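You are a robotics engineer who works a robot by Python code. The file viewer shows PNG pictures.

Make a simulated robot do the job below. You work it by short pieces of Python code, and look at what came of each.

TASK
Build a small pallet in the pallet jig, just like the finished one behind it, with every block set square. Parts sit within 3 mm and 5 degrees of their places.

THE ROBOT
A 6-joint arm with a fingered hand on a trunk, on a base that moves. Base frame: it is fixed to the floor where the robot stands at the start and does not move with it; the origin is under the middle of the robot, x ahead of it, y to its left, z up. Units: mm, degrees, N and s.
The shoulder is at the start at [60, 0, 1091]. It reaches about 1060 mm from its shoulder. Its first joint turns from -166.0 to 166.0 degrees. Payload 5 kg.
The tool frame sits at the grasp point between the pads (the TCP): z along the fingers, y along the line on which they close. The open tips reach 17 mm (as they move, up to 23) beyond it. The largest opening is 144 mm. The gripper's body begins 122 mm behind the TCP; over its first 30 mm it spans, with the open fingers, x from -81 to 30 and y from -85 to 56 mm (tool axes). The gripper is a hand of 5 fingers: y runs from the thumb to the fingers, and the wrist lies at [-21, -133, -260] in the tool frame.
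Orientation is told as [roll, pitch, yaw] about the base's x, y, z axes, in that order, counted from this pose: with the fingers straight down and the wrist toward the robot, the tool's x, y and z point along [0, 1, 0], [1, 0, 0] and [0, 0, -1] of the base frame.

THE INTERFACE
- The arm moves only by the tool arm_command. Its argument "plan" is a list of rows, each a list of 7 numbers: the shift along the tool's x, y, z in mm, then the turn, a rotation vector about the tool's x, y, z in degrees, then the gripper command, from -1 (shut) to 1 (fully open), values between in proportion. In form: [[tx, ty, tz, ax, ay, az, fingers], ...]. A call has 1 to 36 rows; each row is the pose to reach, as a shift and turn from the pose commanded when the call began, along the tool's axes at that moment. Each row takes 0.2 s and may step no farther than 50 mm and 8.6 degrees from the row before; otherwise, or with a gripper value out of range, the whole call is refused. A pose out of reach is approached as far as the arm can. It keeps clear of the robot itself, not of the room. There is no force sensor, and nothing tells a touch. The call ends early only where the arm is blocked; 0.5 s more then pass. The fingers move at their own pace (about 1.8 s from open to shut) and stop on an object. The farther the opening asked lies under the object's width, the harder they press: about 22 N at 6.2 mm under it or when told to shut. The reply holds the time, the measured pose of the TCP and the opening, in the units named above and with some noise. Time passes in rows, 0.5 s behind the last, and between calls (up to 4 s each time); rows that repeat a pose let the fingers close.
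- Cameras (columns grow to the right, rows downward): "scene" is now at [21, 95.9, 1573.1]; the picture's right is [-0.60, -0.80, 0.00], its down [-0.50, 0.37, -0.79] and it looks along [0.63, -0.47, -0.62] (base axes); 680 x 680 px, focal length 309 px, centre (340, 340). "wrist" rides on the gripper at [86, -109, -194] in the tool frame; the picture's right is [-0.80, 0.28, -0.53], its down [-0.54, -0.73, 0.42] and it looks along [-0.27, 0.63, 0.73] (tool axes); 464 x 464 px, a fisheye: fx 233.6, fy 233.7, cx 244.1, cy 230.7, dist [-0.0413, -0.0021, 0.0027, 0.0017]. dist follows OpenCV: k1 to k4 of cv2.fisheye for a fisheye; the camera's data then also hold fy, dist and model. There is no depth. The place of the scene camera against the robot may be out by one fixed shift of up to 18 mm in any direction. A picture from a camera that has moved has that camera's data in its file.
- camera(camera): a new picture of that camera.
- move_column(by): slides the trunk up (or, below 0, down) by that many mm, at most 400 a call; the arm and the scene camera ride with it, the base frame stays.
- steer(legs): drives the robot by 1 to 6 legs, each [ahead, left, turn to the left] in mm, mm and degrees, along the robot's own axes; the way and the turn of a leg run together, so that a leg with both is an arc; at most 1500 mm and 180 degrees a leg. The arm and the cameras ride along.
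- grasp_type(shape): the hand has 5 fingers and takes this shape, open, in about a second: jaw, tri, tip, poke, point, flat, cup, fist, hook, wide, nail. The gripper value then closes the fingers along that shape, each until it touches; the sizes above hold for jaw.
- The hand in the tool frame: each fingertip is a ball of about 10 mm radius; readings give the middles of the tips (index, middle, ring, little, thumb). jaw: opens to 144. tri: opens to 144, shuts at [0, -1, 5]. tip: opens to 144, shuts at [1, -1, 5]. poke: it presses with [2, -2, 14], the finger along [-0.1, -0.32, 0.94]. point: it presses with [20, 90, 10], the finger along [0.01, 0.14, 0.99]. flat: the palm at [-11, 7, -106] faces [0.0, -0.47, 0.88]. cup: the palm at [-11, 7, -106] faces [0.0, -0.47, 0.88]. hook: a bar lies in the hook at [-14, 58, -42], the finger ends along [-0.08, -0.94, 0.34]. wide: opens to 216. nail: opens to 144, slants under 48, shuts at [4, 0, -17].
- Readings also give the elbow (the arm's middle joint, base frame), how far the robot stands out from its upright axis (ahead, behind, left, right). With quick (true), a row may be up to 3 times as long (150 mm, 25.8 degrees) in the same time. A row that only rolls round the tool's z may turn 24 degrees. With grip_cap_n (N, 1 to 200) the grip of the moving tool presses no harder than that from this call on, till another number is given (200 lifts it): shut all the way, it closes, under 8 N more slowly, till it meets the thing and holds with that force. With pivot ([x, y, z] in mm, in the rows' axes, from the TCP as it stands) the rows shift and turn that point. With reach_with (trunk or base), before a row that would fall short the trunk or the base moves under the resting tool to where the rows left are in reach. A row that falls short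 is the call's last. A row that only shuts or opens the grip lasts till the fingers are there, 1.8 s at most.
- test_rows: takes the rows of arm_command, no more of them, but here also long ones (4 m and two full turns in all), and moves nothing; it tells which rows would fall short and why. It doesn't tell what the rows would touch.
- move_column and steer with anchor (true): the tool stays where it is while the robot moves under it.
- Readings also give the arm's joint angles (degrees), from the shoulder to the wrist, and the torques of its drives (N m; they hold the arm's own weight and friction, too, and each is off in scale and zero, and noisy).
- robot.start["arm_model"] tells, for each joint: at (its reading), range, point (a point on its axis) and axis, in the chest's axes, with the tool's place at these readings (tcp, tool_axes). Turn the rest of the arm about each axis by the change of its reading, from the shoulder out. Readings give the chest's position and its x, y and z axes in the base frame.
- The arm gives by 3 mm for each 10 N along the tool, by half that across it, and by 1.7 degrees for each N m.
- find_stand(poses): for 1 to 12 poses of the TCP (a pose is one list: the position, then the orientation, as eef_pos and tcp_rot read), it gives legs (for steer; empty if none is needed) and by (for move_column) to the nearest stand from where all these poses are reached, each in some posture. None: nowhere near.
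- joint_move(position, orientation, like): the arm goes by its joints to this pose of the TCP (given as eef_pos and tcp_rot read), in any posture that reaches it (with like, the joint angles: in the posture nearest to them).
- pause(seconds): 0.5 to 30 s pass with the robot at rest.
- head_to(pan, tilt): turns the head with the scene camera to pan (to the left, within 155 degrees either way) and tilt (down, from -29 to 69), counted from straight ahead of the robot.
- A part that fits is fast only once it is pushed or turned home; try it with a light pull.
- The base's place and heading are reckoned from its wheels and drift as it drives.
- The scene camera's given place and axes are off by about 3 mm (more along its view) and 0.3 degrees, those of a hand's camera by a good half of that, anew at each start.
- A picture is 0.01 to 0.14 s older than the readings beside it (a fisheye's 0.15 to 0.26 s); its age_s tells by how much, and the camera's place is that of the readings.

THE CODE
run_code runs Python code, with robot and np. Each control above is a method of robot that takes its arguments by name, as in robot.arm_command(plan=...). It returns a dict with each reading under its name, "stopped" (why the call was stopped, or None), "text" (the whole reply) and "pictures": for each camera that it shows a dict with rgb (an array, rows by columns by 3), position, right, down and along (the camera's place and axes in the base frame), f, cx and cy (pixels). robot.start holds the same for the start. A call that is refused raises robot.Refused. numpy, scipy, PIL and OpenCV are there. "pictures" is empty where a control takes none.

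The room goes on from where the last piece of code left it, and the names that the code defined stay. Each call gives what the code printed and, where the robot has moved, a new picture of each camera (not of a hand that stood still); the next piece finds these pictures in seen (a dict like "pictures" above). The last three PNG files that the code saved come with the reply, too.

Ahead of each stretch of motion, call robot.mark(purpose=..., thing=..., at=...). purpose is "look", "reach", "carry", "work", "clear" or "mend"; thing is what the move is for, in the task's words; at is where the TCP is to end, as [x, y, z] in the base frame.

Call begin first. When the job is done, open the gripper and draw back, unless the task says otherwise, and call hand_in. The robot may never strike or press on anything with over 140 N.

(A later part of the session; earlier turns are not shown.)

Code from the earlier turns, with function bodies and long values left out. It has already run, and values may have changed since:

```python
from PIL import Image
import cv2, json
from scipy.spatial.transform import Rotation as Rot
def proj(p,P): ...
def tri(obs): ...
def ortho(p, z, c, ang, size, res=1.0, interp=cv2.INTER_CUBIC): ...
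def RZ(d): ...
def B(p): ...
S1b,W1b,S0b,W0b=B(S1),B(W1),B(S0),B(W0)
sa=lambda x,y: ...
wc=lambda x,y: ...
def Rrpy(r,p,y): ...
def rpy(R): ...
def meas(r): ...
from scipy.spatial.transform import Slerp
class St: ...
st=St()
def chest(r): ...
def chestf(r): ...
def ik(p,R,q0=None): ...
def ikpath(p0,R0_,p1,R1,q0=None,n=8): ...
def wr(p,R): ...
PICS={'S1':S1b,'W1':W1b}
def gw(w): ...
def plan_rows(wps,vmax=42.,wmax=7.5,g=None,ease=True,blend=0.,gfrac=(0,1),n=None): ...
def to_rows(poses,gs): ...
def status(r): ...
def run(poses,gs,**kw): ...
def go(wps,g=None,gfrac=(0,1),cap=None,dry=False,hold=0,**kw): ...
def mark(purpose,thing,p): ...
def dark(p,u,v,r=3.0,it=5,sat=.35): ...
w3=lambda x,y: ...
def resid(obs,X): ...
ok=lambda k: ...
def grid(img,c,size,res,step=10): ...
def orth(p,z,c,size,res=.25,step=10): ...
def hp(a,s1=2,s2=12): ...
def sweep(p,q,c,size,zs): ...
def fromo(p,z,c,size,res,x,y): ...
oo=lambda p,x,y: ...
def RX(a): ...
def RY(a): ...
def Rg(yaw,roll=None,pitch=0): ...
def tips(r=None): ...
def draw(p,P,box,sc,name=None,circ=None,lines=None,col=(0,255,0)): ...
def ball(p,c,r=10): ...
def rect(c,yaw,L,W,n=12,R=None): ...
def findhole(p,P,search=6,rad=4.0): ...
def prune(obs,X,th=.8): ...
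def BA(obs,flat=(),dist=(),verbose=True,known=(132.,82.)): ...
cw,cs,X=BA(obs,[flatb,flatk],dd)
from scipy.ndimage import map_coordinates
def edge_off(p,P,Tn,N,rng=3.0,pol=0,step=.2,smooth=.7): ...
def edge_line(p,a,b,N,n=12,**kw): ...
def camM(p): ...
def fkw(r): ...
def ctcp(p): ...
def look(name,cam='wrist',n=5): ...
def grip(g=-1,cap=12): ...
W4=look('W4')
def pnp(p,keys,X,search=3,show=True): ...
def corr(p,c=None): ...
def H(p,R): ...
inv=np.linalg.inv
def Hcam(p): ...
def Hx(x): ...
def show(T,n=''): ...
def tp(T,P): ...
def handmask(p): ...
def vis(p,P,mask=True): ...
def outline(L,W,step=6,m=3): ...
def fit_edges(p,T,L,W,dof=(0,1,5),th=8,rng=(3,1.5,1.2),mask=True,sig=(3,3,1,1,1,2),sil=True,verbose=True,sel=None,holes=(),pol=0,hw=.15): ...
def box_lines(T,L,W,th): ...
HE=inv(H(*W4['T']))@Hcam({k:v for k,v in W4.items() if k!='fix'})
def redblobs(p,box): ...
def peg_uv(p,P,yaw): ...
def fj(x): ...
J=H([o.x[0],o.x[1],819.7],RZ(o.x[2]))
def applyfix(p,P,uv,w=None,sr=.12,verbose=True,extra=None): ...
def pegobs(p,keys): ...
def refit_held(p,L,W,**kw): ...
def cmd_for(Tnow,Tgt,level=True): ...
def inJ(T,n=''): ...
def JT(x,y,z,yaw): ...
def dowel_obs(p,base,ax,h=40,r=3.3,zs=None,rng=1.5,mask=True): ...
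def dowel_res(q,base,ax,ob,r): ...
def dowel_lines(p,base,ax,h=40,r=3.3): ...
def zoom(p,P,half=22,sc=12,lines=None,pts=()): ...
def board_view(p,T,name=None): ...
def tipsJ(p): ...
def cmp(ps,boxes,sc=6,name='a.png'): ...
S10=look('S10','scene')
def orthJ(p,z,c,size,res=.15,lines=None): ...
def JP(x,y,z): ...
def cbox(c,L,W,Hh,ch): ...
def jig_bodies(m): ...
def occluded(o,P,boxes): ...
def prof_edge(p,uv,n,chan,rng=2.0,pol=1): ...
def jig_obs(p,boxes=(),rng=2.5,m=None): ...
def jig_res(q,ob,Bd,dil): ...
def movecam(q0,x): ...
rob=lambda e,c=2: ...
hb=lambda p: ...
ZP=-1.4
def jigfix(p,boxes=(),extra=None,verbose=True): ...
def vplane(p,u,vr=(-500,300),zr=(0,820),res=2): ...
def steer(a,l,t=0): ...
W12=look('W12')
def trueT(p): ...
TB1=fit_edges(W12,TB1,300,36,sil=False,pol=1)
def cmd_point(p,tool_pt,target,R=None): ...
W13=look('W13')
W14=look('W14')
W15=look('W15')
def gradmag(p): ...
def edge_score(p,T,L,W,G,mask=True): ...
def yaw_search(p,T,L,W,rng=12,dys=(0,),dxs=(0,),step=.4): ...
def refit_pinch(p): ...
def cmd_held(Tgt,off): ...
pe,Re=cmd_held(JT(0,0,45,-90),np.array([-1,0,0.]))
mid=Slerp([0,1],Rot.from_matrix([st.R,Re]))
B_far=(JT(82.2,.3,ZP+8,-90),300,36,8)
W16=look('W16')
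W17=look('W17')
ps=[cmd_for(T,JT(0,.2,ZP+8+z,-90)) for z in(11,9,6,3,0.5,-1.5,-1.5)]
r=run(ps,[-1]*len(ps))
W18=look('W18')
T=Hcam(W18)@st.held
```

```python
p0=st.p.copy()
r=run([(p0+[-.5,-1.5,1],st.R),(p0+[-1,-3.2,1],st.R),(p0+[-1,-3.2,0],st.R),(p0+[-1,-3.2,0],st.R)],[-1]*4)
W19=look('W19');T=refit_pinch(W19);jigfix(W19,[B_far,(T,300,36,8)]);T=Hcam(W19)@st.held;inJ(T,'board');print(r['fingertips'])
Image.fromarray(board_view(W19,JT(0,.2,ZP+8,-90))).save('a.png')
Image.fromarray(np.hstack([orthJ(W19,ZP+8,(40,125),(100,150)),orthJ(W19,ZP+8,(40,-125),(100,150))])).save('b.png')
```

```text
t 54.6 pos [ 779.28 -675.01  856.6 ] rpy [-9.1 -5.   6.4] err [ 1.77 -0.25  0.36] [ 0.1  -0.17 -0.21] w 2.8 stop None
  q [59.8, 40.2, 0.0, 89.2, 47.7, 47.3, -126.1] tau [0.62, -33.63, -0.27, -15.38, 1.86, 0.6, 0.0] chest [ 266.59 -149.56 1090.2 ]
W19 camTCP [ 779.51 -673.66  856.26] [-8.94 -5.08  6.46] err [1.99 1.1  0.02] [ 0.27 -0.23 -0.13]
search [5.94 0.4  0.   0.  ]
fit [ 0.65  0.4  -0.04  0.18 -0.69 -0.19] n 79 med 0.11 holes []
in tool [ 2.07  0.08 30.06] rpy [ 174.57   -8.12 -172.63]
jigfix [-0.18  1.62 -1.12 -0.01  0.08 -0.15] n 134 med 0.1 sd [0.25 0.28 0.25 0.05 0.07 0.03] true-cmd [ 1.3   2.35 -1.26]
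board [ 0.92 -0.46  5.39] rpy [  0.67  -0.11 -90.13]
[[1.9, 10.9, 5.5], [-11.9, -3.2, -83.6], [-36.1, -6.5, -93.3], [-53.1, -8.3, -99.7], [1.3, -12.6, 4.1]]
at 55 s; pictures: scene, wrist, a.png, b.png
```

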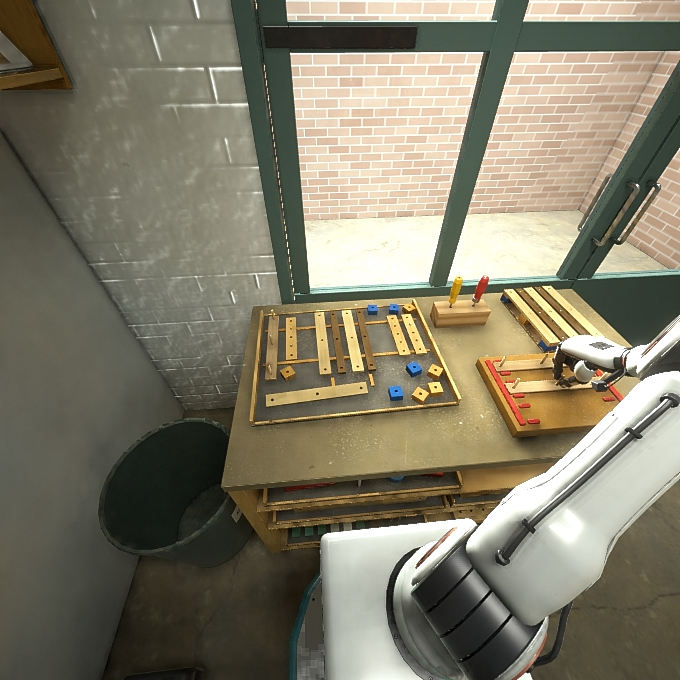

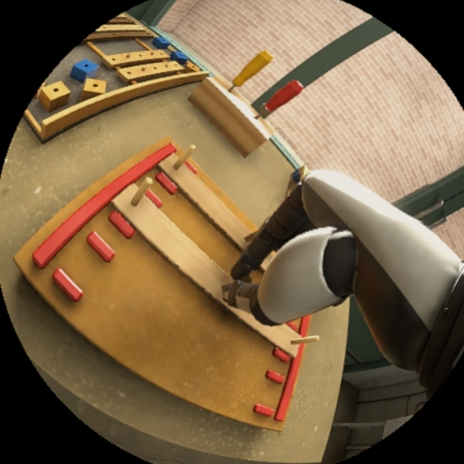

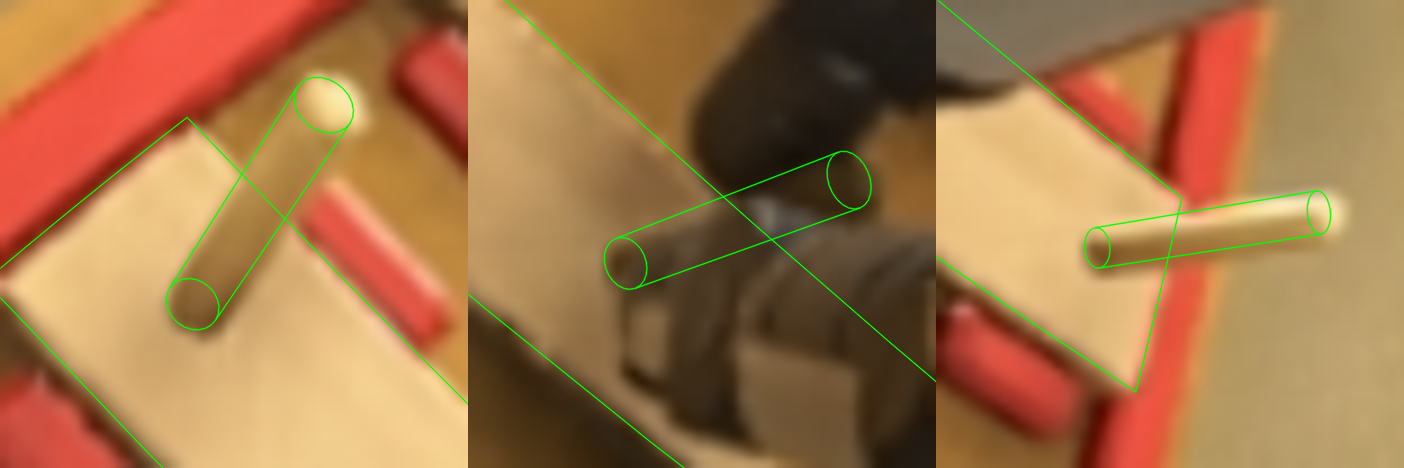

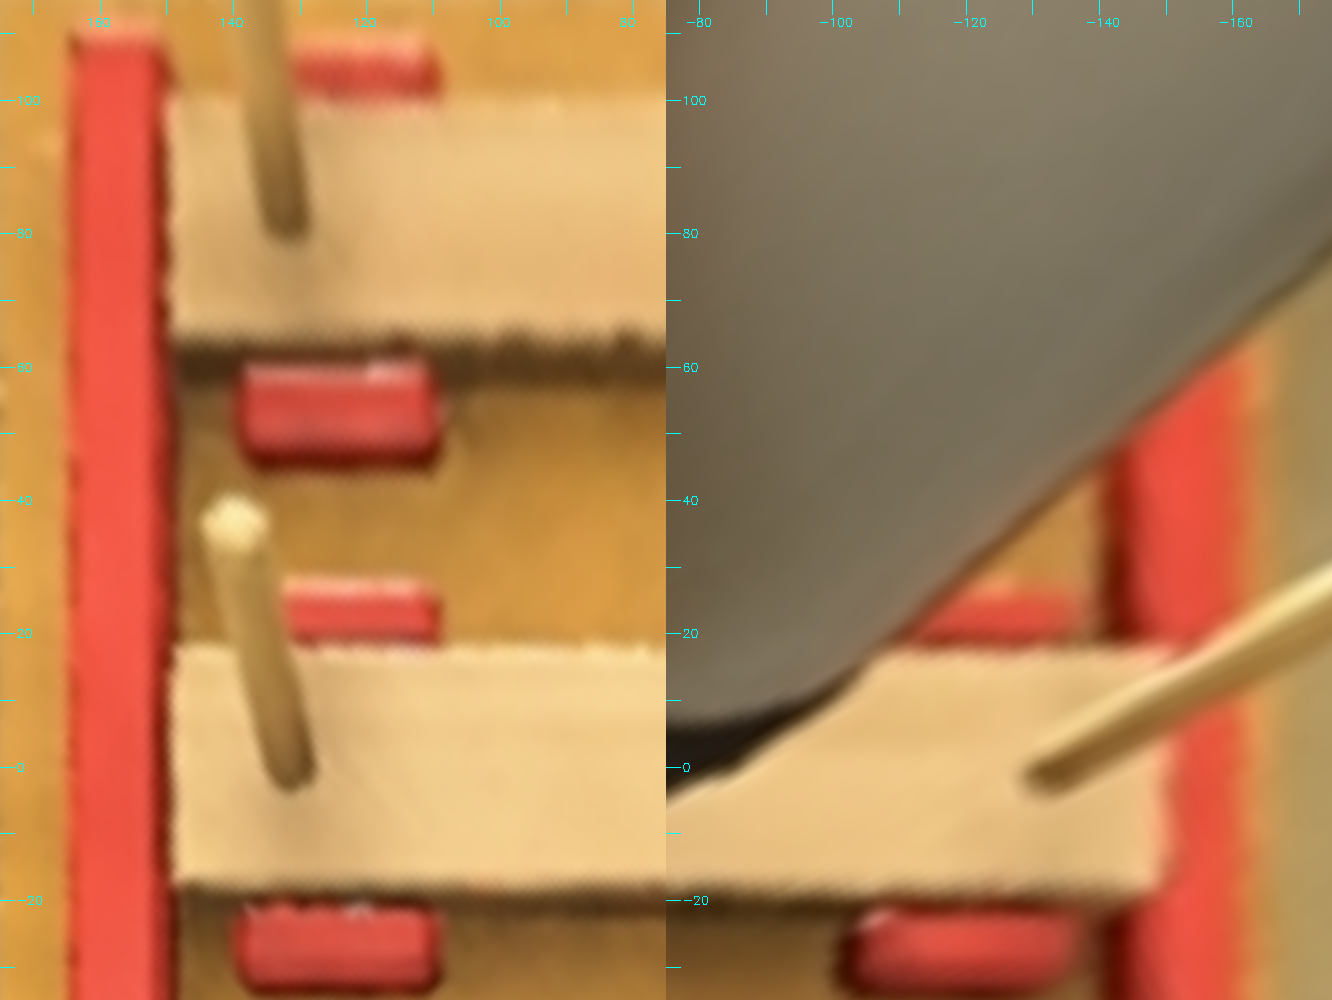

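```python
B_mid=(JT(0,-.4,ZP+8,-90),300,36,8)
def multi(segs,cap=None):
    """segs: list of (poses, gs) joined into one call"""
    P=sum([list(a) for a,b in segs],[]);G=sum([list(b) for a,b in segs],[])
    return run(P,G,**({'grip_cap_n':cap} if cap else {}))
def release(w,n=1):
    mark('clear',st.thing,st.p+[0,0,50]);return run([(st.p,st.R)]*n,[gw(w)]*n)
st.thing='bottom board'
release(24)
Rq=Rg(90.9,-5,-10);pe=np.array([1054.,170,872.])
mark('reach','bottom board',[1057,167,836])
mid=Slerp([0,1],Rot.from_matrix([st.R,Rq]))
r=go([(st.p+[0,0,55],st.R),(np.array([900,-300,925.]),mid(.5).as_matrix()),(pe+[0,-25,25],mid(.98).as_matrix()),(pe,Rq)],blend=1.2,hold=2)
W20=look('W20');S20=look('S20','scene');W20['fix']=pnp(W20,['D1m','D1f','K1m','K1f','D3l','D3m','p1','D1n','K1n'],X)
TB1=fit_edges(W20,TB1,300,36,sil=False,pol=1);show(TB1);print('true-cmd',trueT(W20)[:3,3]-st.p)
Image.fromarray(board_view(W20,TB1)).save('a.png')
draw(S20,[],(470,340,650,440),7,'b.png',lines=[tp(b[0],[[x,0,0],[x,0,41]]) for x in(-132,0,132) for b in(B_far,B_mid)]);
```

```text
t 56.1 pos [ 779.18 -675.36  856.9 ] rpy [-9.1 -5.   6.4] err [ 1.66 -0.6   0.66] [ 0.1  -0.17 -0.21] w 24.7 stop None
  q [59.8, 40.2, 0.0, 89.2, 47.7, 47.3, -126.1] tau [0.32, -33.28, 0.23, -14.77, 1.85, 0.96, 0.14] chest [ 266.52 -149.69 1090.3 ]
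t 62.4 pos [1057.15  165.15  874.1 ] rpy [-9.9 -4.9 91.5] err [ 3.15 -4.85  2.1 ] [-0.03  0.14 -0.26] w 24.7 stop None
  q [-13.3, 61.0, 0.0, 49.3, 27.1, 70.4, -122.1] tau [0.07, -40.42, 0.15, -17.02, 2.41, 0.83, 0.22] chest [ 268.26 -147.49 1089.9 ]
W20 camTCP [1056.55  167.89  873.8 ] [-9.83 -4.96 91.54] err [ 2.55 -2.11  1.8 ] [ 0.03  0.21 -0.22]
Traceback (most recent call last):
  File "code47", line 15, in <module>
    W20=look('W20');S20=look('S20','scene');W20['fix']=pnp(W20,['D1m','D1f','K1m','K1f','D3l','D3m','p1','D1n','K1n'],X)
                                                       ~~~^^^^^^^^^^^^^^^^^^^^^^^^^^^^^^^^^^^^^^^^^^^^^^^^^^^^^^^^^^^^^^
  File "code22", line 3, in pnp
    uv=np.array([findhole(p,X[k],search) for k in keys]);P=np.array([X[k] for k in keys])
                 ~~~~~~~~^^^^^^^^^^^^^^^
  File "code18", line 7, in findhole
    return dark(p,x0-search+ix,y0-search+iy,rp*1.25+1.2)
  File "code11", line 10, in dark
    d=np.hypot(xx-u,yy-v);bg=np.median(G[(d>r-.5)&(d<r+1)])
                                       ~^^^^^^^^^^^^^^^^^^
IndexError: boolean index did not match indexed array along axis 1; size of axis is 84 but size of corresponding boolean axis is 48
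at 62 s; pictures: scene, wrist
```

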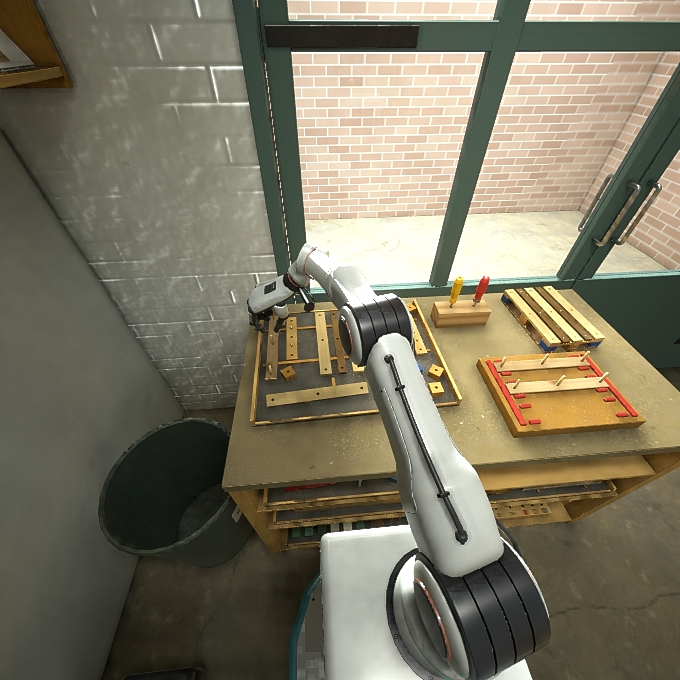

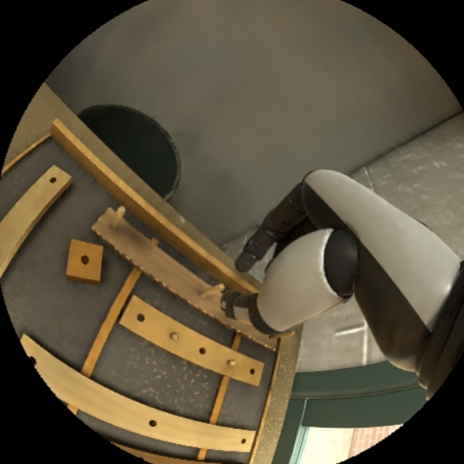

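```python
def visk(p,keys,X):
    out=[]
    for k in keys:
        P=X[k]+np.array([[0,0,0],[8,0,0],[-8,0,0],[0,8,0],[0,-8,0]]);uv=proj(corr(p),X[k])
        if vis(p,P).all() and uv.min()>14 and uv.max()<449: out.append(k)
    return out
def trayfix(p,keys,verbose=True):
    p.pop('fix',None);ks=visk(p,keys,X);uv=[findhole(p,X[k],4) for k in ks];applyfix(p,[X[k] for k in ks],uv,sr=.08,verbose=verbose)
    if verbose: print(ks,'true-cmd',trueT(p)[:3,3]-p['cmd'][0])
for k,g in[('C1n',[1004,102,799.5]),('C1m',[1086,103.5,804]),('C1f',[1168,105,808])]:
    o_=[(corr(p),*findhole(p,np.array(g,float),3)) for p in(W12,W13,W14,W1b,S10) if vis(p,np.array([g],float))[0]]
    x,e=tri(o_);print(k,x,e)
    if e.max()<3: X[k]=x
trayfix(W20,['D1m','D1f','K1m','K1f','D3l','D3m','p1','D1n','K1n','C1n','C1m'])
TB1=fit_edges(W20,TB1,300,36,sil=False,pol=1);show(TB1)
Image.fromarray(board_view(W20,TB1)).save('a.png')
draw(S20,[],(470,340,650,440),7,'b.png',lines=[tp(b[0],[[x,0,0],[x,0,41]]) for x in(-132,0,132) for b in(B_far,B_mid)]);
```

```text
C1n [1007.46  101.62  794.89] [ 3.76  3.53  3.74 12.57  2.37]
C1m [1071.05  101.45  822.55] [11.05 10.89  3.51]
C1f [1129.69   99.1   839.92] [0.12 0.12]
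Traceback (most recent call last):
  File "code48", line 15, in <module>
    trayfix(W20,['D1m','D1f','K1m','K1f','D3l','D3m','p1','D1n','K1n','C1n','C1m'])
    ~~~~~~~^^^^^^^^^^^^^^^^^^^^^^^^^^^^^^^^^^^^^^^^^^^^^^^^^^^^^^^^^^^^^^^^^^^^^^^^
  File "code48", line 9, in trayfix
    p.pop('fix',None);ks=visk(p,keys,X);uv=[findhole(p,X[k],4) for k in ks];applyfix(p,[X[k] for k in ks],uv,sr=.08,verbose=verbose)
                         ~~~~^^^^^^^^^^
  File "code48", line 5, in visk
    P=X[k]+np.array([[0,0,0],[8,0,0],[-8,0,0],[0,8,0],[0,-8,0]]);uv=proj(corr(p),X[k])
      ~^^^
KeyError: 'C1m'
at 62 s; pictures: none, as the robot has not moved
```

```python
def findhole(p,P,search=4,rad=4.3,ret=False):
    q=corr(p);res=.25;S=2*(search+13)
    im=ortho(q,P[2],P[:2],0,(S,S),res).astype(np.float32).max(2);n=im.shape[0];g=cv2.GaussianBlur(im,(0,0),4)
    ring=[np.roll(g,(int(round(8/res*np.sin(a))),int(round(8/res*np.cos(a)))),(0,1)) for a in np.arange(8)*np.pi/4]
    sc=(np.sort(ring,0)[1]-g)/(np.median(ring,0)+5);k=int(search/res);w=sc[n//2-k:n//2+k+1,n//2-k:n//2+k+1]
    iy,ix=np.unravel_index(w.argmax(),w.shape);y,x=n//2-k+iy,n//2-k+ix;yy,xx=np.mgrid[:n,:n]
    mmpp=np.linalg.norm(P-q['position'])**2/p['f']/abs(q['position'][2]-P[2]);r=min(rad+1.0+.9*mmpp,9.)
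    for _ in range(5):
        d=np.hypot(xx-x,yy-y)*res;bg=np.median(im[(d>r)&(d<r+1.5)]);ww=np.clip((bg*.93-im)/(.35*bg),0,1)*(d<r)
        if ww.sum()<=0:break
        x,y=(ww*xx).sum()/ww.sum(),(ww*yy).sum()/ww.sum()
    Q=np.array([P[0]+(n/2-y)*res,P[1]+(n/2-x)*res,P[2]])
    if ret: return Q,w.max(),2*np.sqrt(ww.sum()*res*res/np.pi)
    return tuple(proj(q,Q))
for k,g in[('C1n',[1004,102,799.5]),('C1m',[1086,103.5,804]),('C1f',[1168,105,808])]:
    o_=[(corr(p),*findhole(p,np.array(g,float),5)) for p in(W12,W13,W14,W1b,S10) if vis(p,np.array([g],float))[0]]
    x,e=tri(o_);print(k,x,e);X[k]=x
trayfix(W20,['D1m','D1f','K1m','K1f','D3l','D3m','p1','D1n','K1n','C1n','C1m'])
TB1=fit_edges(W20,TB1,300,36,sil=False,pol=1);show(TB1)
print([findhole(W4,X[k],ret=True)[1:] for k in('C2n','C2m','C3n','b2','p4')])
Image.fromarray(board_view(W20,TB1)).save('a.png')
draw(S20,[],(470,340,650,440),7,'b.png',lines=[tp(b[0],[[x,0,0],[x,0,41]]) for x in(-132,0,132) for b in(B_far,B_mid)]);
```

```text
C1n [1005.17  102.74  799.34] [0.23 0.34 0.09 0.33 0.22]
C1m [1087.02  104.    803.09] [0.34 0.32 0.1 ]
C1f [1167.7   104.82  807.92] [0.01 0.01]
code49:10: RuntimeWarning: divide by zero encountered in divide
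  d=np.hypot(xx-x,yy-y)*res;bg=np.median(im[(d>r)&(d<r+1.5)]);ww=np.clip((bg*.93-im)/(.35*bg),0,1)*(d<r)
code49:10: RuntimeWarning: invalid value encountered in divide
  d=np.hypot(xx-x,yy-y)*res;bg=np.median(im[(d>r)&(d<r+1.5)]);ww=np.clip((bg*.93-im)/(.35*bg),0,1)*(d<r)
numpy/_core/fromnumeric.py:3860: RuntimeWarning: Mean of empty slice.
  return _methods._mean(a, axis=axis, dtype=dtype,
numpy/_core/_methods.py:144: RuntimeWarning: invalid value encountered in divide
  ret = ret.dtype.type(ret / rcount)
Traceback (most recent call last):
  File "code49", line 19, in <module>
    trayfix(W20,['D1m','D1f','K1m','K1f','D3l','D3m','p1','D1n','K1n','C1n','C1m'])
    ~~~~~~~^^^^^^^^^^^^^^^^^^^^^^^^^^^^^^^^^^^^^^^^^^^^^^^^^^^^^^^^^^^^^^^^^^^^^^^^
  File "code48", line 9, in trayfix
    p.pop('fix',None);ks=visk(p,keys,X);uv=[findhole(p,X[k],4) for k in ks];applyfix(p,[X[k] for k in ks],uv,sr=.08,verbose=verbose)
                                                                            ~~~~~~~~^^^^^^^^^^^^^^^^^^^^^^^^^^^^^^^^^^^^^^^^^^^^^^^^
  File "code27", line 14, in applyfix
    o=least_squares(f,np.zeros(6));p['fix']=o.x
ValueError: Residuals are not finite in the initial point.
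at 62 s; pictures: none, as the robot has not moved
```

```python
mx=np.max([p['rgb'].max(2) for p in PICS.values() if p.get('model')=='fisheye'],0)
VALID=cv2.erode(cv2.morphologyEx((mx>25).astype(np.uint8),cv2.MORPH_CLOSE,np.ones((25,25))),np.ones((11,11)))
HM=np.maximum(handmask(None),1-VALID);print(VALID.mean())
trayfix(W20,['D1m','D1f','K1m','K1f','D3l','D3m','p1','D1n','K1n','C1n','C1m','C1f'])
TB1=fit_edges(W20,TB1,300,36,sil=False,pol=1);show(TB1)
print([findhole(W4,X[k],ret=True)[1:] for k in('C2n','C2m','C3n','b2','p4')])
Image.fromarray(board_view(W20,TB1)).save('a.png')
draw(S20,[],(470,340,650,440),7,'b.png',lines=[tp(b[0],[[x,0,0],[x,0,41]]) for x in(-132,0,132) for b in(B_far,B_mid)]);
```

```text
0.8550878790130797
fix [ 1.93  0.32 -1.71 -0.01  0.03  0.07] res px [0.17 0.29 0.16 0.3  0.05 0.1  0.22]
['D1m', 'D1f', 'D3l', 'p1', 'C1n', 'C1m', 'C1f'] true-cmd [ 4.26 -1.68  0.02]
fit [ 0.4  -0.54  0.    0.    0.   -0.22] n 78 med 0.14 holes []
 [1057.67  166.82  805.  ] rpy [0.   0.   0.65]
[(np.float32(0.51145947), np.float32(8.987089)), (np.float32(0.77202725), np.float32(9.429232)), (np.float32(0.5980395), np.float32(9.131202)), (np.float32(0.69442713), np.float32(9.455939)), (np.float32(0.7177566), np.float32(9.283921))]
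at 62 s; pictures: a.png, b.png
```

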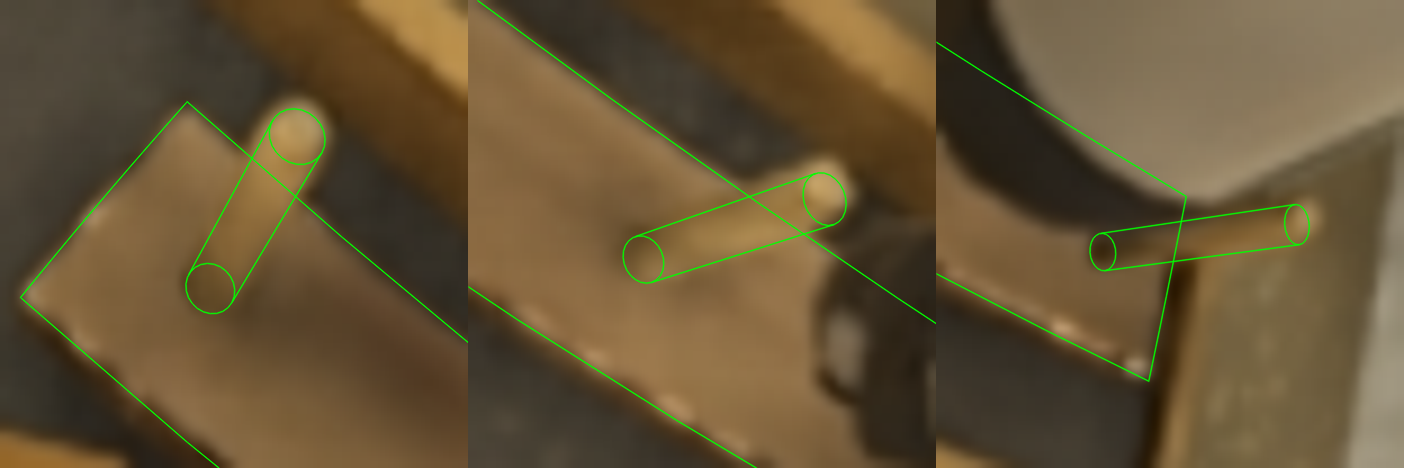

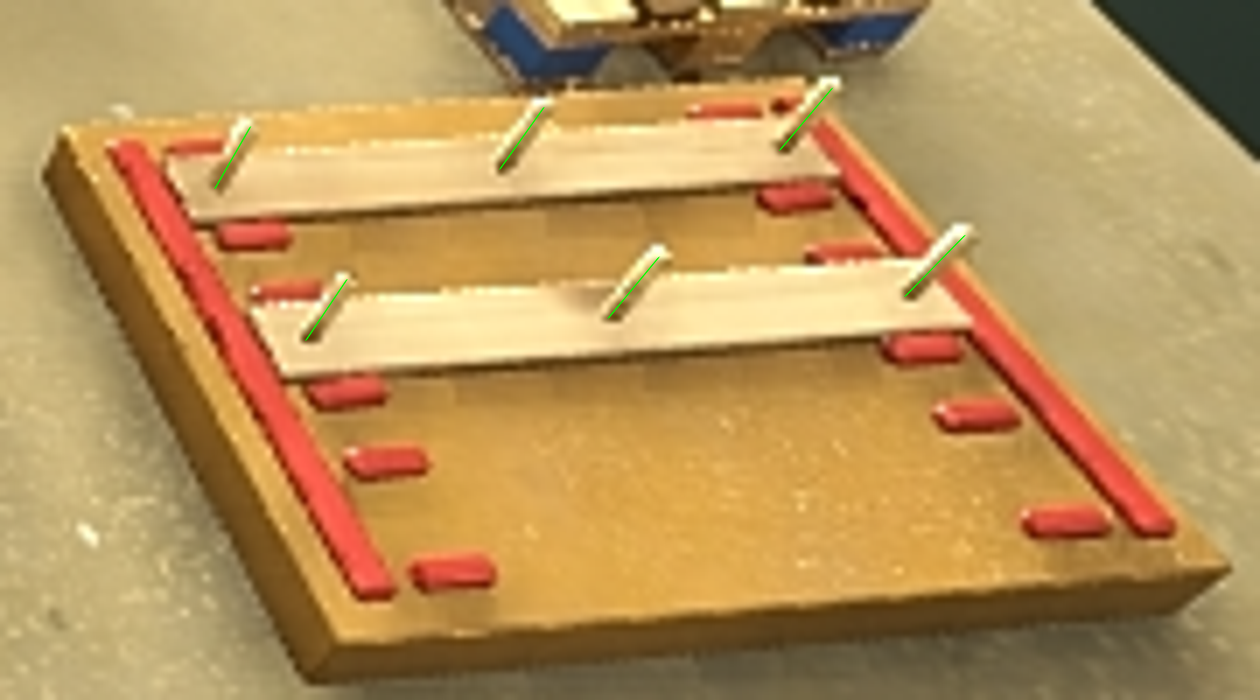

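```python
pg_,Rg_=cmd_point(W20,[0.6,-1,5.],TB1[:3,3]+[-.5,.7,25])
r=go([(pg_+[0,0,22],Rg_),(pg_,Rg_)],vmax=15,blend=.8,g=gw(16),gfrac=(.3,1),hold=1)
TK=['D1m','D1f','K1m','K1f','D3l','D3m','p1','D1n','K1n','C1n','C1m','C1f']
W21=look('W21');trayfix(W21,TK);c=tp(trueT(W21),[0.6,-1,5.]);d=TB1[:3,3]+[0,0,25]-c;print(c,d,r['fingertips'])
d=np.clip(d,-4,4)*.85;pn=st.p+d
r=run([(pn,st.R)]*2,[gw(15),-1],grip_cap_n=12)
W22=look('W22');trayfix(W22,TK);print(r['fingertips'])
T=fit_edges(W22,TB1,300,36,sil=False,pol=1,rng=(5,2,1.2));show(T);st.held=inv(Hcam(W22))@T;show(HE@st.held,'in tool')
Image.fromarray(board_view(W22,T)).save('a.png')
```

```text
t 64.0 pos [1056.34  166.78  836.7 ] rpy [-9.8 -4.9 91.5] err [ 3.73 -2.98  1.63] [-0.03  0.24 -0.25] w 15.3 stop None
  q [-13.3, 63.4, 0.0, 50.2, 29.5, 67.7, -124.1] tau [-0.71, -40.94, -0.3, -16.24, 2.39, 0.8, 0.12] chest [ 268.36 -147.46 1089.9 ]
W21 camTCP [1055.15  166.83  835.98] [-9.88 -4.91 91.57] err [ 2.54 -2.93  0.9 ] [-0.02  0.16 -0.19]
fix [ 1.82 -0.67 -0.97  0.02  0.08  0.02] res px [0.22 0.24 0.57 0.31 0.03 0.07 0.11]
['D1m', 'D1f', 'D3l', 'p1', 'C1n', 'C1m', 'C1f'] true-cmd [ 4.1  -3.5  -0.16]
[1056.99  165.7   829.82] [0.68 1.12 0.18] [[1.1, 17.0, 5.1], [-12.1, -4.8, -68.2], [-34.5, -10.6, -80.0], [-51.3, -12.0, -87.7], [0.0, -17.0, 3.3]]
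t 65.5 pos [1056.43  167.85  834.9 ] rpy [-9.9 -4.9 91.5] err [ 3.24 -2.86 -0.33] [-0.03  0.14 -0.26] w 3.1 stop None
  q [-13.4, 63.5, 0.0, 50.0, 29.5, 67.7, -123.9] tau [0.27, -41.44, -0.24, -16.55, 2.38, 0.86, 0.19] chest [ 268.36 -147.46 1089.8 ]
W22 camTCP [1057.33  168.3   835.96] [-9.88 -4.9  91.49] err [ 4.14 -2.41  0.73] [-0.03  0.16 -0.27]
fix [-0.09 -0.68 -0.9   0.01  0.1   0.06] res px [0.16 0.31 0.37 0.29 0.01 0.13 0.27]
['D1m', 'D1f', 'D3l', 'p1', 'C1n', 'C1m', 'C1f'] true-cmd [ 3.64 -2.94 -0.32]
[[2.0, 8.6, 4.9], [-11.4, -4.8, -75.3], [-35.1, -9.9, -86.4], [-51.2, -10.3, -94.3], [0.4, -13.4, 4.5]]
fit [-0.86  1.35  0.    0.    0.    0.68] n 68 med 0.17 holes []
 [1056.79  168.16  805.  ] rpy [0.   0.   1.34]
in tool [ 5.09 -2.17 29.4 ] rpy [ 175.05   -9.77 -179.79]
at 65 s; pictures: scene, wrist, a.png
```

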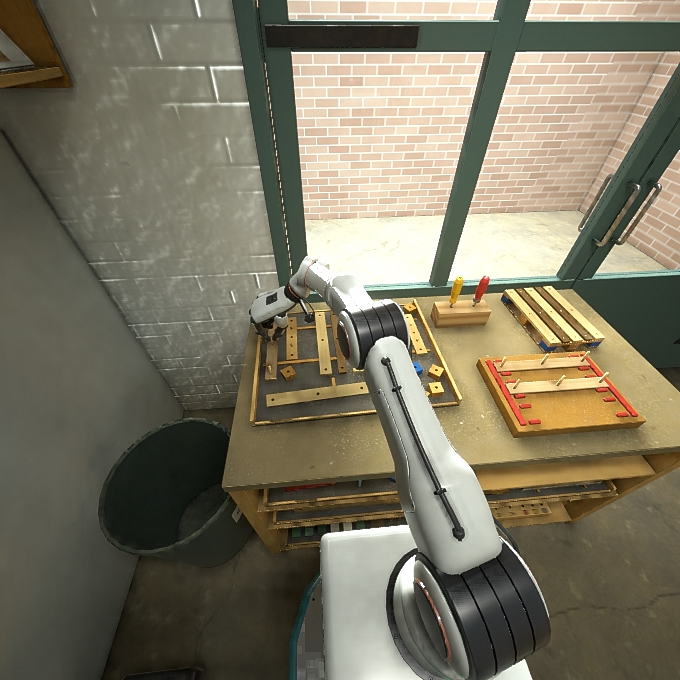

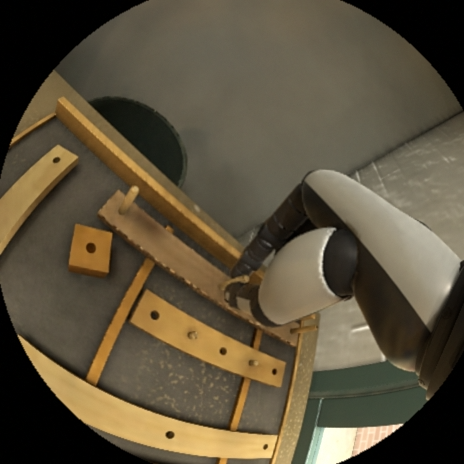

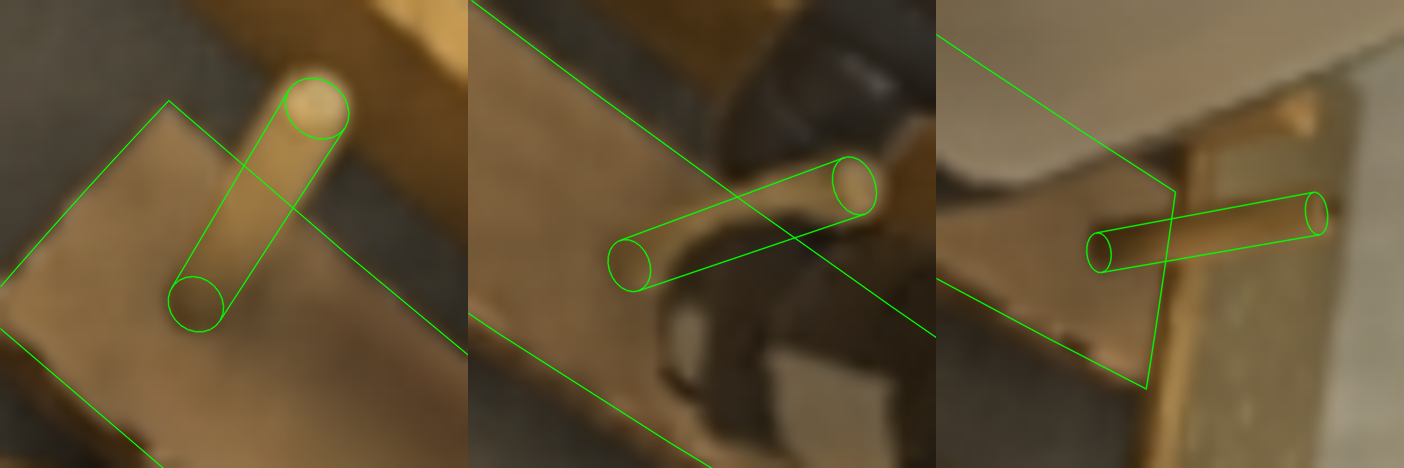

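```python
mark('carry','bottom board',tp(J,[-82,0,38]))
pe,Re=cmd_held(JT(-82,0,28,-90),np.array([-.5,-1,1.]));print(pe,rpy(Re))
mid=Slerp([0,1],Rot.from_matrix([st.R,Re]))
r=go([(st.p+[0,0,12],st.R),(st.p+[-5,-5,62],st.R),(np.array([850,-230,925.]),mid(.52).as_matrix()),(pe+[0,45,52],mid(.99).as_matrix()),(pe+[0,0,22],Re),(pe,Re)],blend=1.,hold=2)
def refit_pinch(p,rng=14):
    T=yaw_search(p,Hcam(p)@st.held,300,36,rng=rng,dys=(-1.5,0,1.5));T=fit_edges(p,T,300,36,dof=range(6),sig=(1,1,.5,1,1,2),sil=False);st.held=inv(Hcam(p))@T;show(HE@st.held,'in tool');return T
W23=look('W23');T=refit_pinch(W23);jigfix(W23,[B_far,B_mid,(T,300,36,8)]);T=Hcam(W23)@st.held;inJ(T,'board');print(r['fingertips'])
Image.fromarray(board_view(W23,T)).save('a.png')
```

```text
[ 697.99 -673.98  878.61] [-9.78 -4.91 -0.69]
t 72.1 pos [ 699.38 -674.83  877.1 ] rpy [-9.5 -4.8 -0.9] err [ 1.39 -0.85 -1.51] [ 0.28  0.11 -0.19] w 3.1 stop None
  q [65.8, 31.1, 0.0, 101.4, 52.2, 44.2, -129.0] tau [-0.4, -30.85, 0.08, -14.32, 1.88, 1.03, 0.13] chest [ 266.28 -149.24 1090.7 ]
W23 camTCP [ 700.51 -673.31  877.61] [-9.45 -4.91 -0.97] err [ 2.52  0.66 -0.99] [ 0.33 -0.01 -0.26]
search [ 6.04 -0.8   0.    1.5 ]
fit [-0.11 -0.26 -0.32 -1.58 -0.13 -0.48] n 73 med 0.15 holes []
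in tool [ 5.27 -0.96 29.8 ] rpy [ 173.26   -9.51 -178.51]
jigfix [-1.41  0.81 -2.35  0.01  0.06 -0.03] n 67 med 0.18 sd [0.3  0.38 0.46 0.07 0.07 0.05] true-cmd [ 0.85  1.44 -3.47]
board [-80.45   0.73  25.21] rpy [ -1.65   0.2  -91.57]
[[2.0, 8.6, 4.9], [-12.0, -3.1, -83.9], [-34.8, -5.8, -92.4], [-52.1, -7.1, -100.1], [0.4, -13.4, 4.5]]
at 72 s; pictures: scene, wrist, a.png
```

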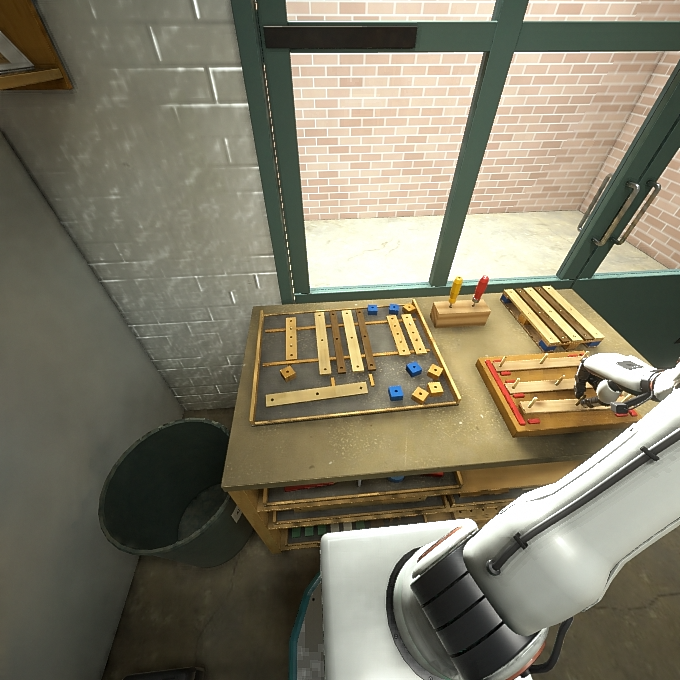

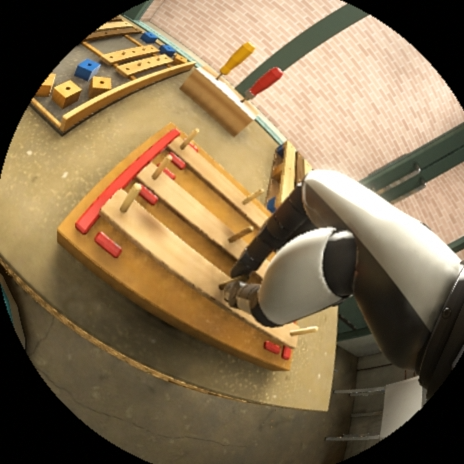

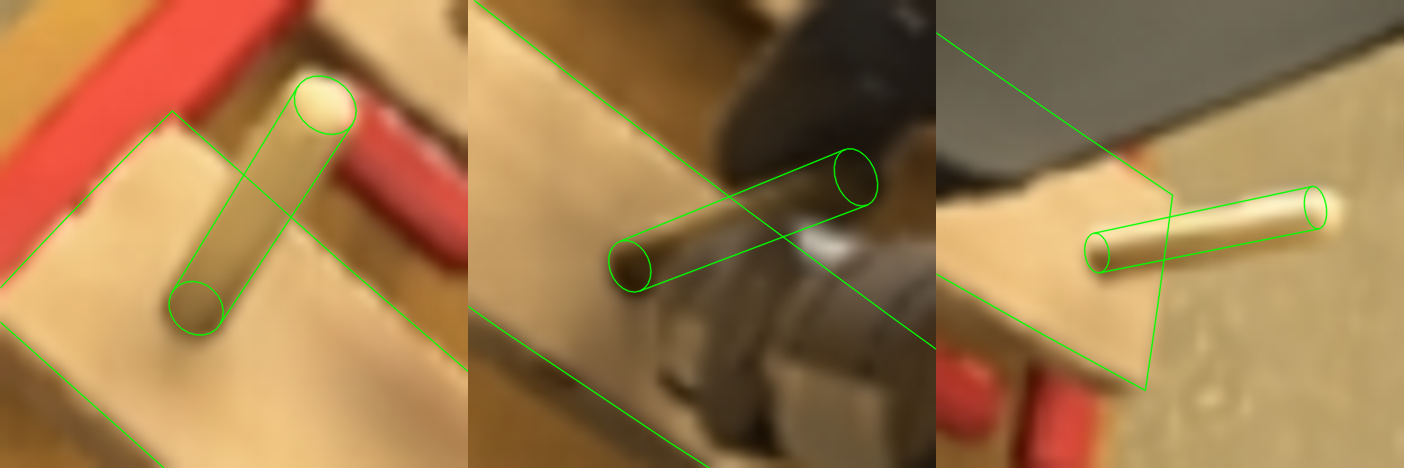

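```python
ps=[cmd_for(T,JT(-82,-.4,ZP+8+z,-90)) for z in(17,13,9.5,6.5,3.5,1,-1,-1)]
r=run(ps,[-1]*len(ps))
W24=look('W24');T=refit_pinch(W24,4);jigfix(W24,[B_far,B_mid,(T,300,36,8)]);T=Hcam(W24)@st.held;inJ(T,'board');print(r['fingertips'])
Image.fromarray(board_view(W24,JT(-82,0,ZP+8,-90))).save('a.png')
Image.fromarray(np.hstack([orthJ(W24,ZP+8,(-50,125),(100,150)),orthJ(W24,ZP+8,(-50,-125),(100,150))])).save('b.png')
```

```text
t 73.9 pos [ 697.23 -676.01  857.2 ] rpy [-10.   -6.8   0.6] err [ 1.73 -0.99 -1.72] [ 0.04 -0.25 -0.3 ] w 3.1 stop None
  q [67.0, 33.5, 0.0, 101.7, 57.0, 45.7, -137.2] tau [0.43, -30.83, -0.13, -13.61, 1.46, 1.19, 0.2] chest [ 266.31 -149.33 1090.6 ]
W24 camTCP [ 697.34 -674.96  857.45] [-9.92 -6.82  0.63] err [ 1.84  0.05 -1.47] [ 0.12 -0.27 -0.26]
search [ 6.19 -0.    0.    0.  ]
fit [-0.69 -0.27 -0.13 -1.48 -0.3  -0.31] n 73 med 0.12 holes []
in tool [ 5.97 -1.22 29.78] rpy [ 171.74   -9.17 -178.23]
jigfix [-0.08  1.07  1.02  0.01 -0.01 -0.01] n 69 med 0.19 sd [0.3  0.36 0.44 0.07 0.07 0.05] true-cmd [ 1.76  1.14 -0.44]
board [-81.23  -0.12   8.49] rpy [ -1.13  -0.52 -90.3 ]
[[2.0, 8.6, 4.9], [-12.0, -3.1, -83.9], [-34.8, -5.8, -92.4], [-52.1, -7.1, -100.1], [1.1, -12.9, 4.0]]
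at 74 s; pictures: scene, wrist, a.png, b.png
```

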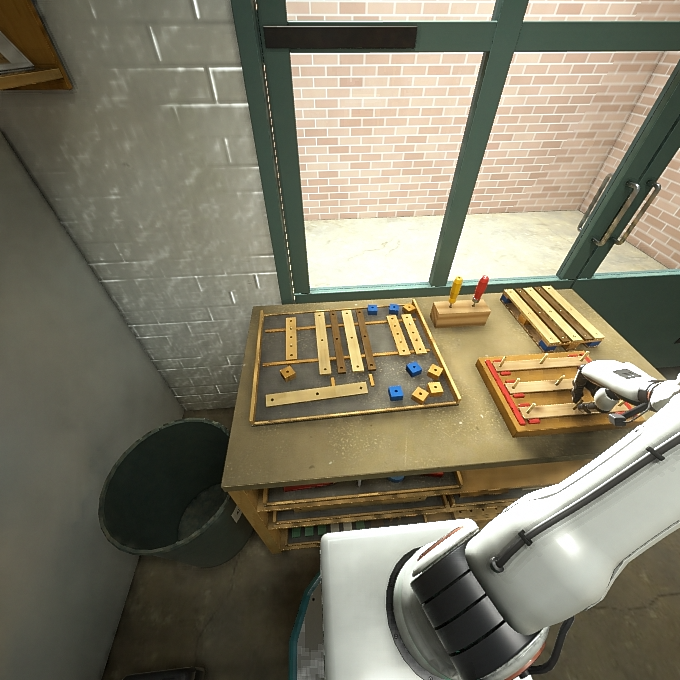

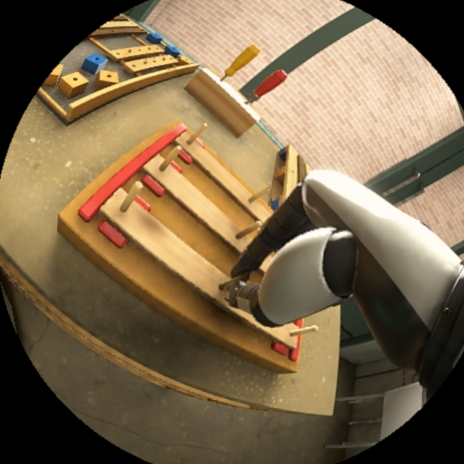

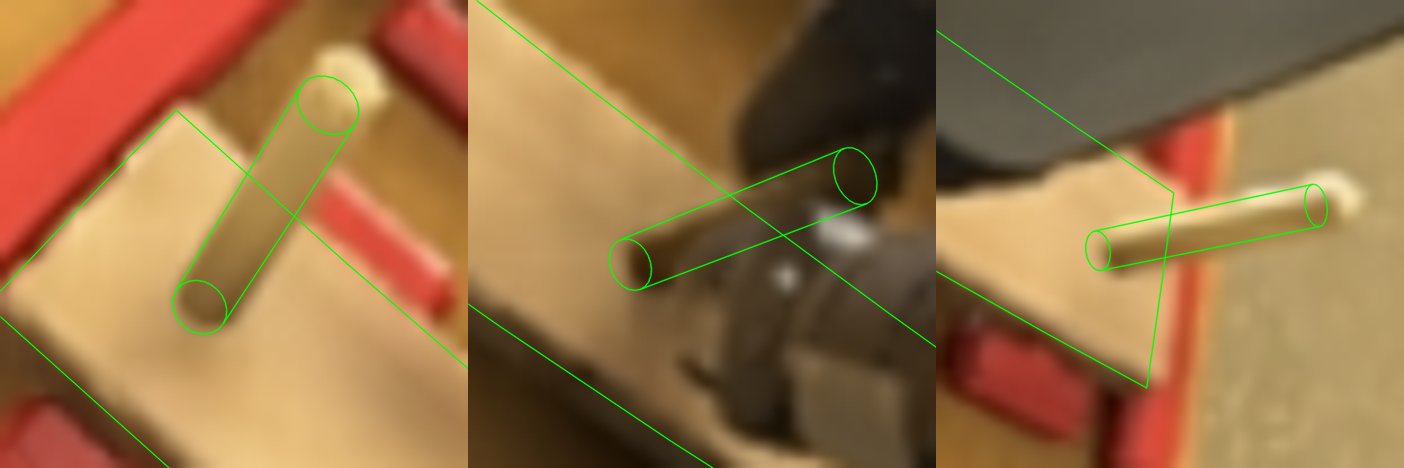

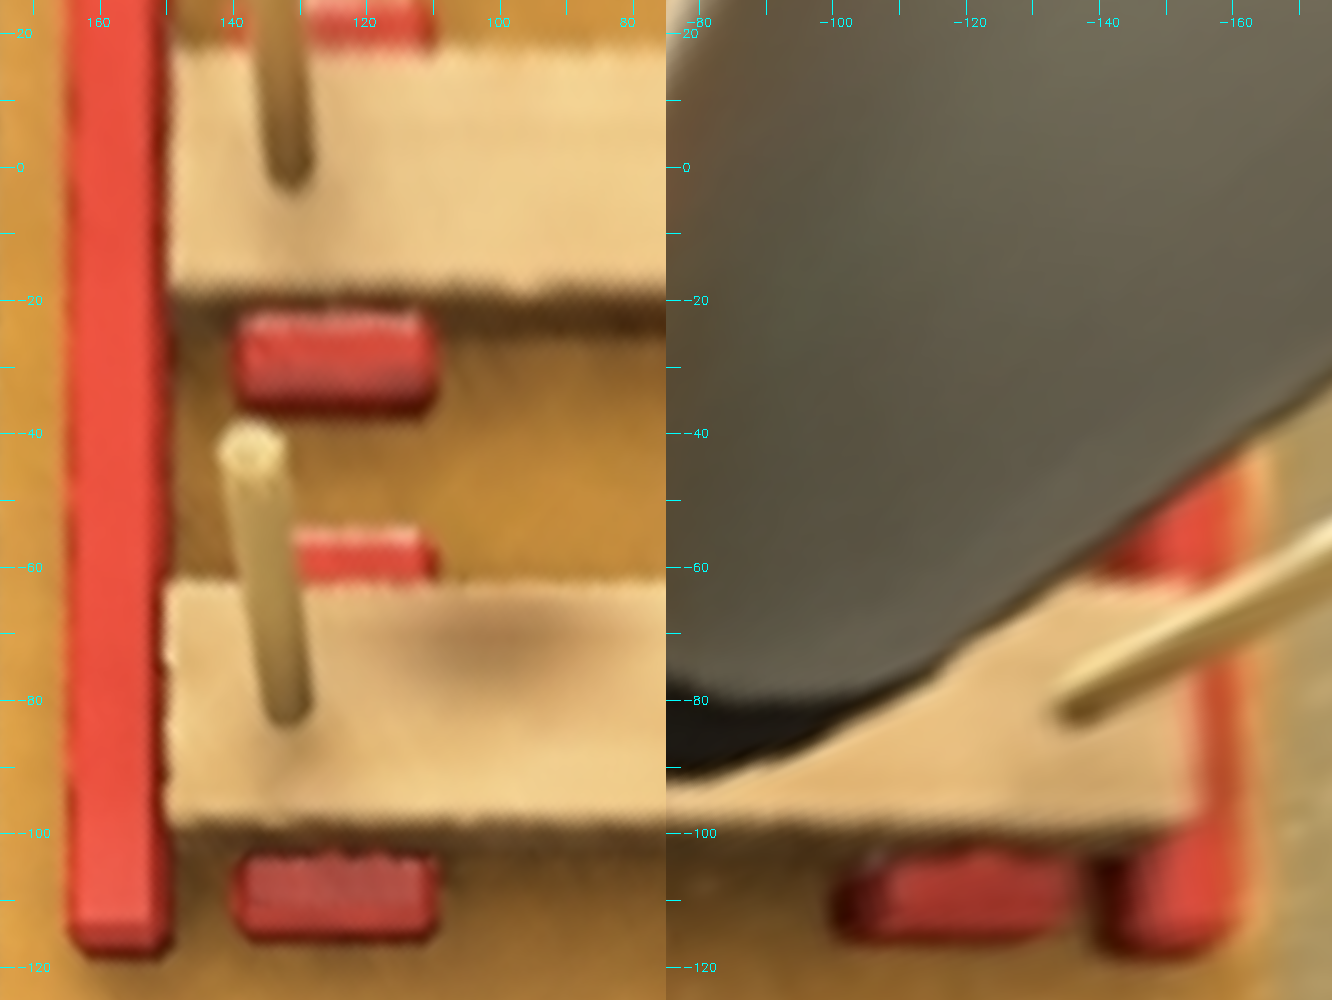

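```python
p0=st.p.copy()
r=run([(p0+[-.6,.3,-1.5],st.R),(p0+[-.7,.4,-3.5],st.R),(p0+[-.7,.4,-3.5],st.R)],[-1]*3)
W25=look('W25');T=refit_pinch(W25,3);jigfix(W25,[B_far,B_mid,(T,300,36,8)]);T=Hcam(W25)@st.held;inJ(T,'board');print(r['fingertips'])
Image.fromarray(np.hstack([orthJ(W25,ZP+8,(-50,125),(100,150)),orthJ(W25,ZP+8,(-50,-125),(100,150))])).save('b.png')
```

```text
t 74.6 pos [ 696.91 -676.    856.8 ] rpy [-10.   -6.8   0.7] err [ 2.11 -1.38  1.38] [ 0.04 -0.25 -0.2 ] w 3.3 stop None
  q [67.1, 33.5, 0.0, 101.8, 57.3, 45.7, -137.5] tau [1.16, -27.79, 0.38, -11.75, 0.83, 0.55, 0.04] chest [ 266.28 -149.24 1090.7 ]
W25 camTCP [ 697.86 -674.45  856.84] [-10.    -7.01   0.72] err [3.06 0.17 1.43] [ 0.04 -0.46 -0.19]
search [ 5.99 -0.2   0.    1.5 ]
fit [-0.02 -0.48  0.19  2.04  0.32  0.29] n 73 med 0.14 holes []
in tool [ 5.95 -0.19 29.73] rpy [ 173.78   -9.5  -178.28]
jigfix [-1.75  0.99 -1.14  0.01  0.06 -0.08] n 70 med 0.15 sd [0.31 0.36 0.43 0.06 0.07 0.05] true-cmd [0.96 1.01 0.14]
board [-81.65   0.1    5.74] rpy [  1.02  -0.27 -90.21]
[[2.0, 8.6, 4.9], [-12.0, -3.1, -83.9], [-34.8, -5.8, -92.4], [-52.1, -7.1, -100.1], [1.1, -12.9, 4.0]]
at 75 s; pictures: scene, wrist, b.png
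```

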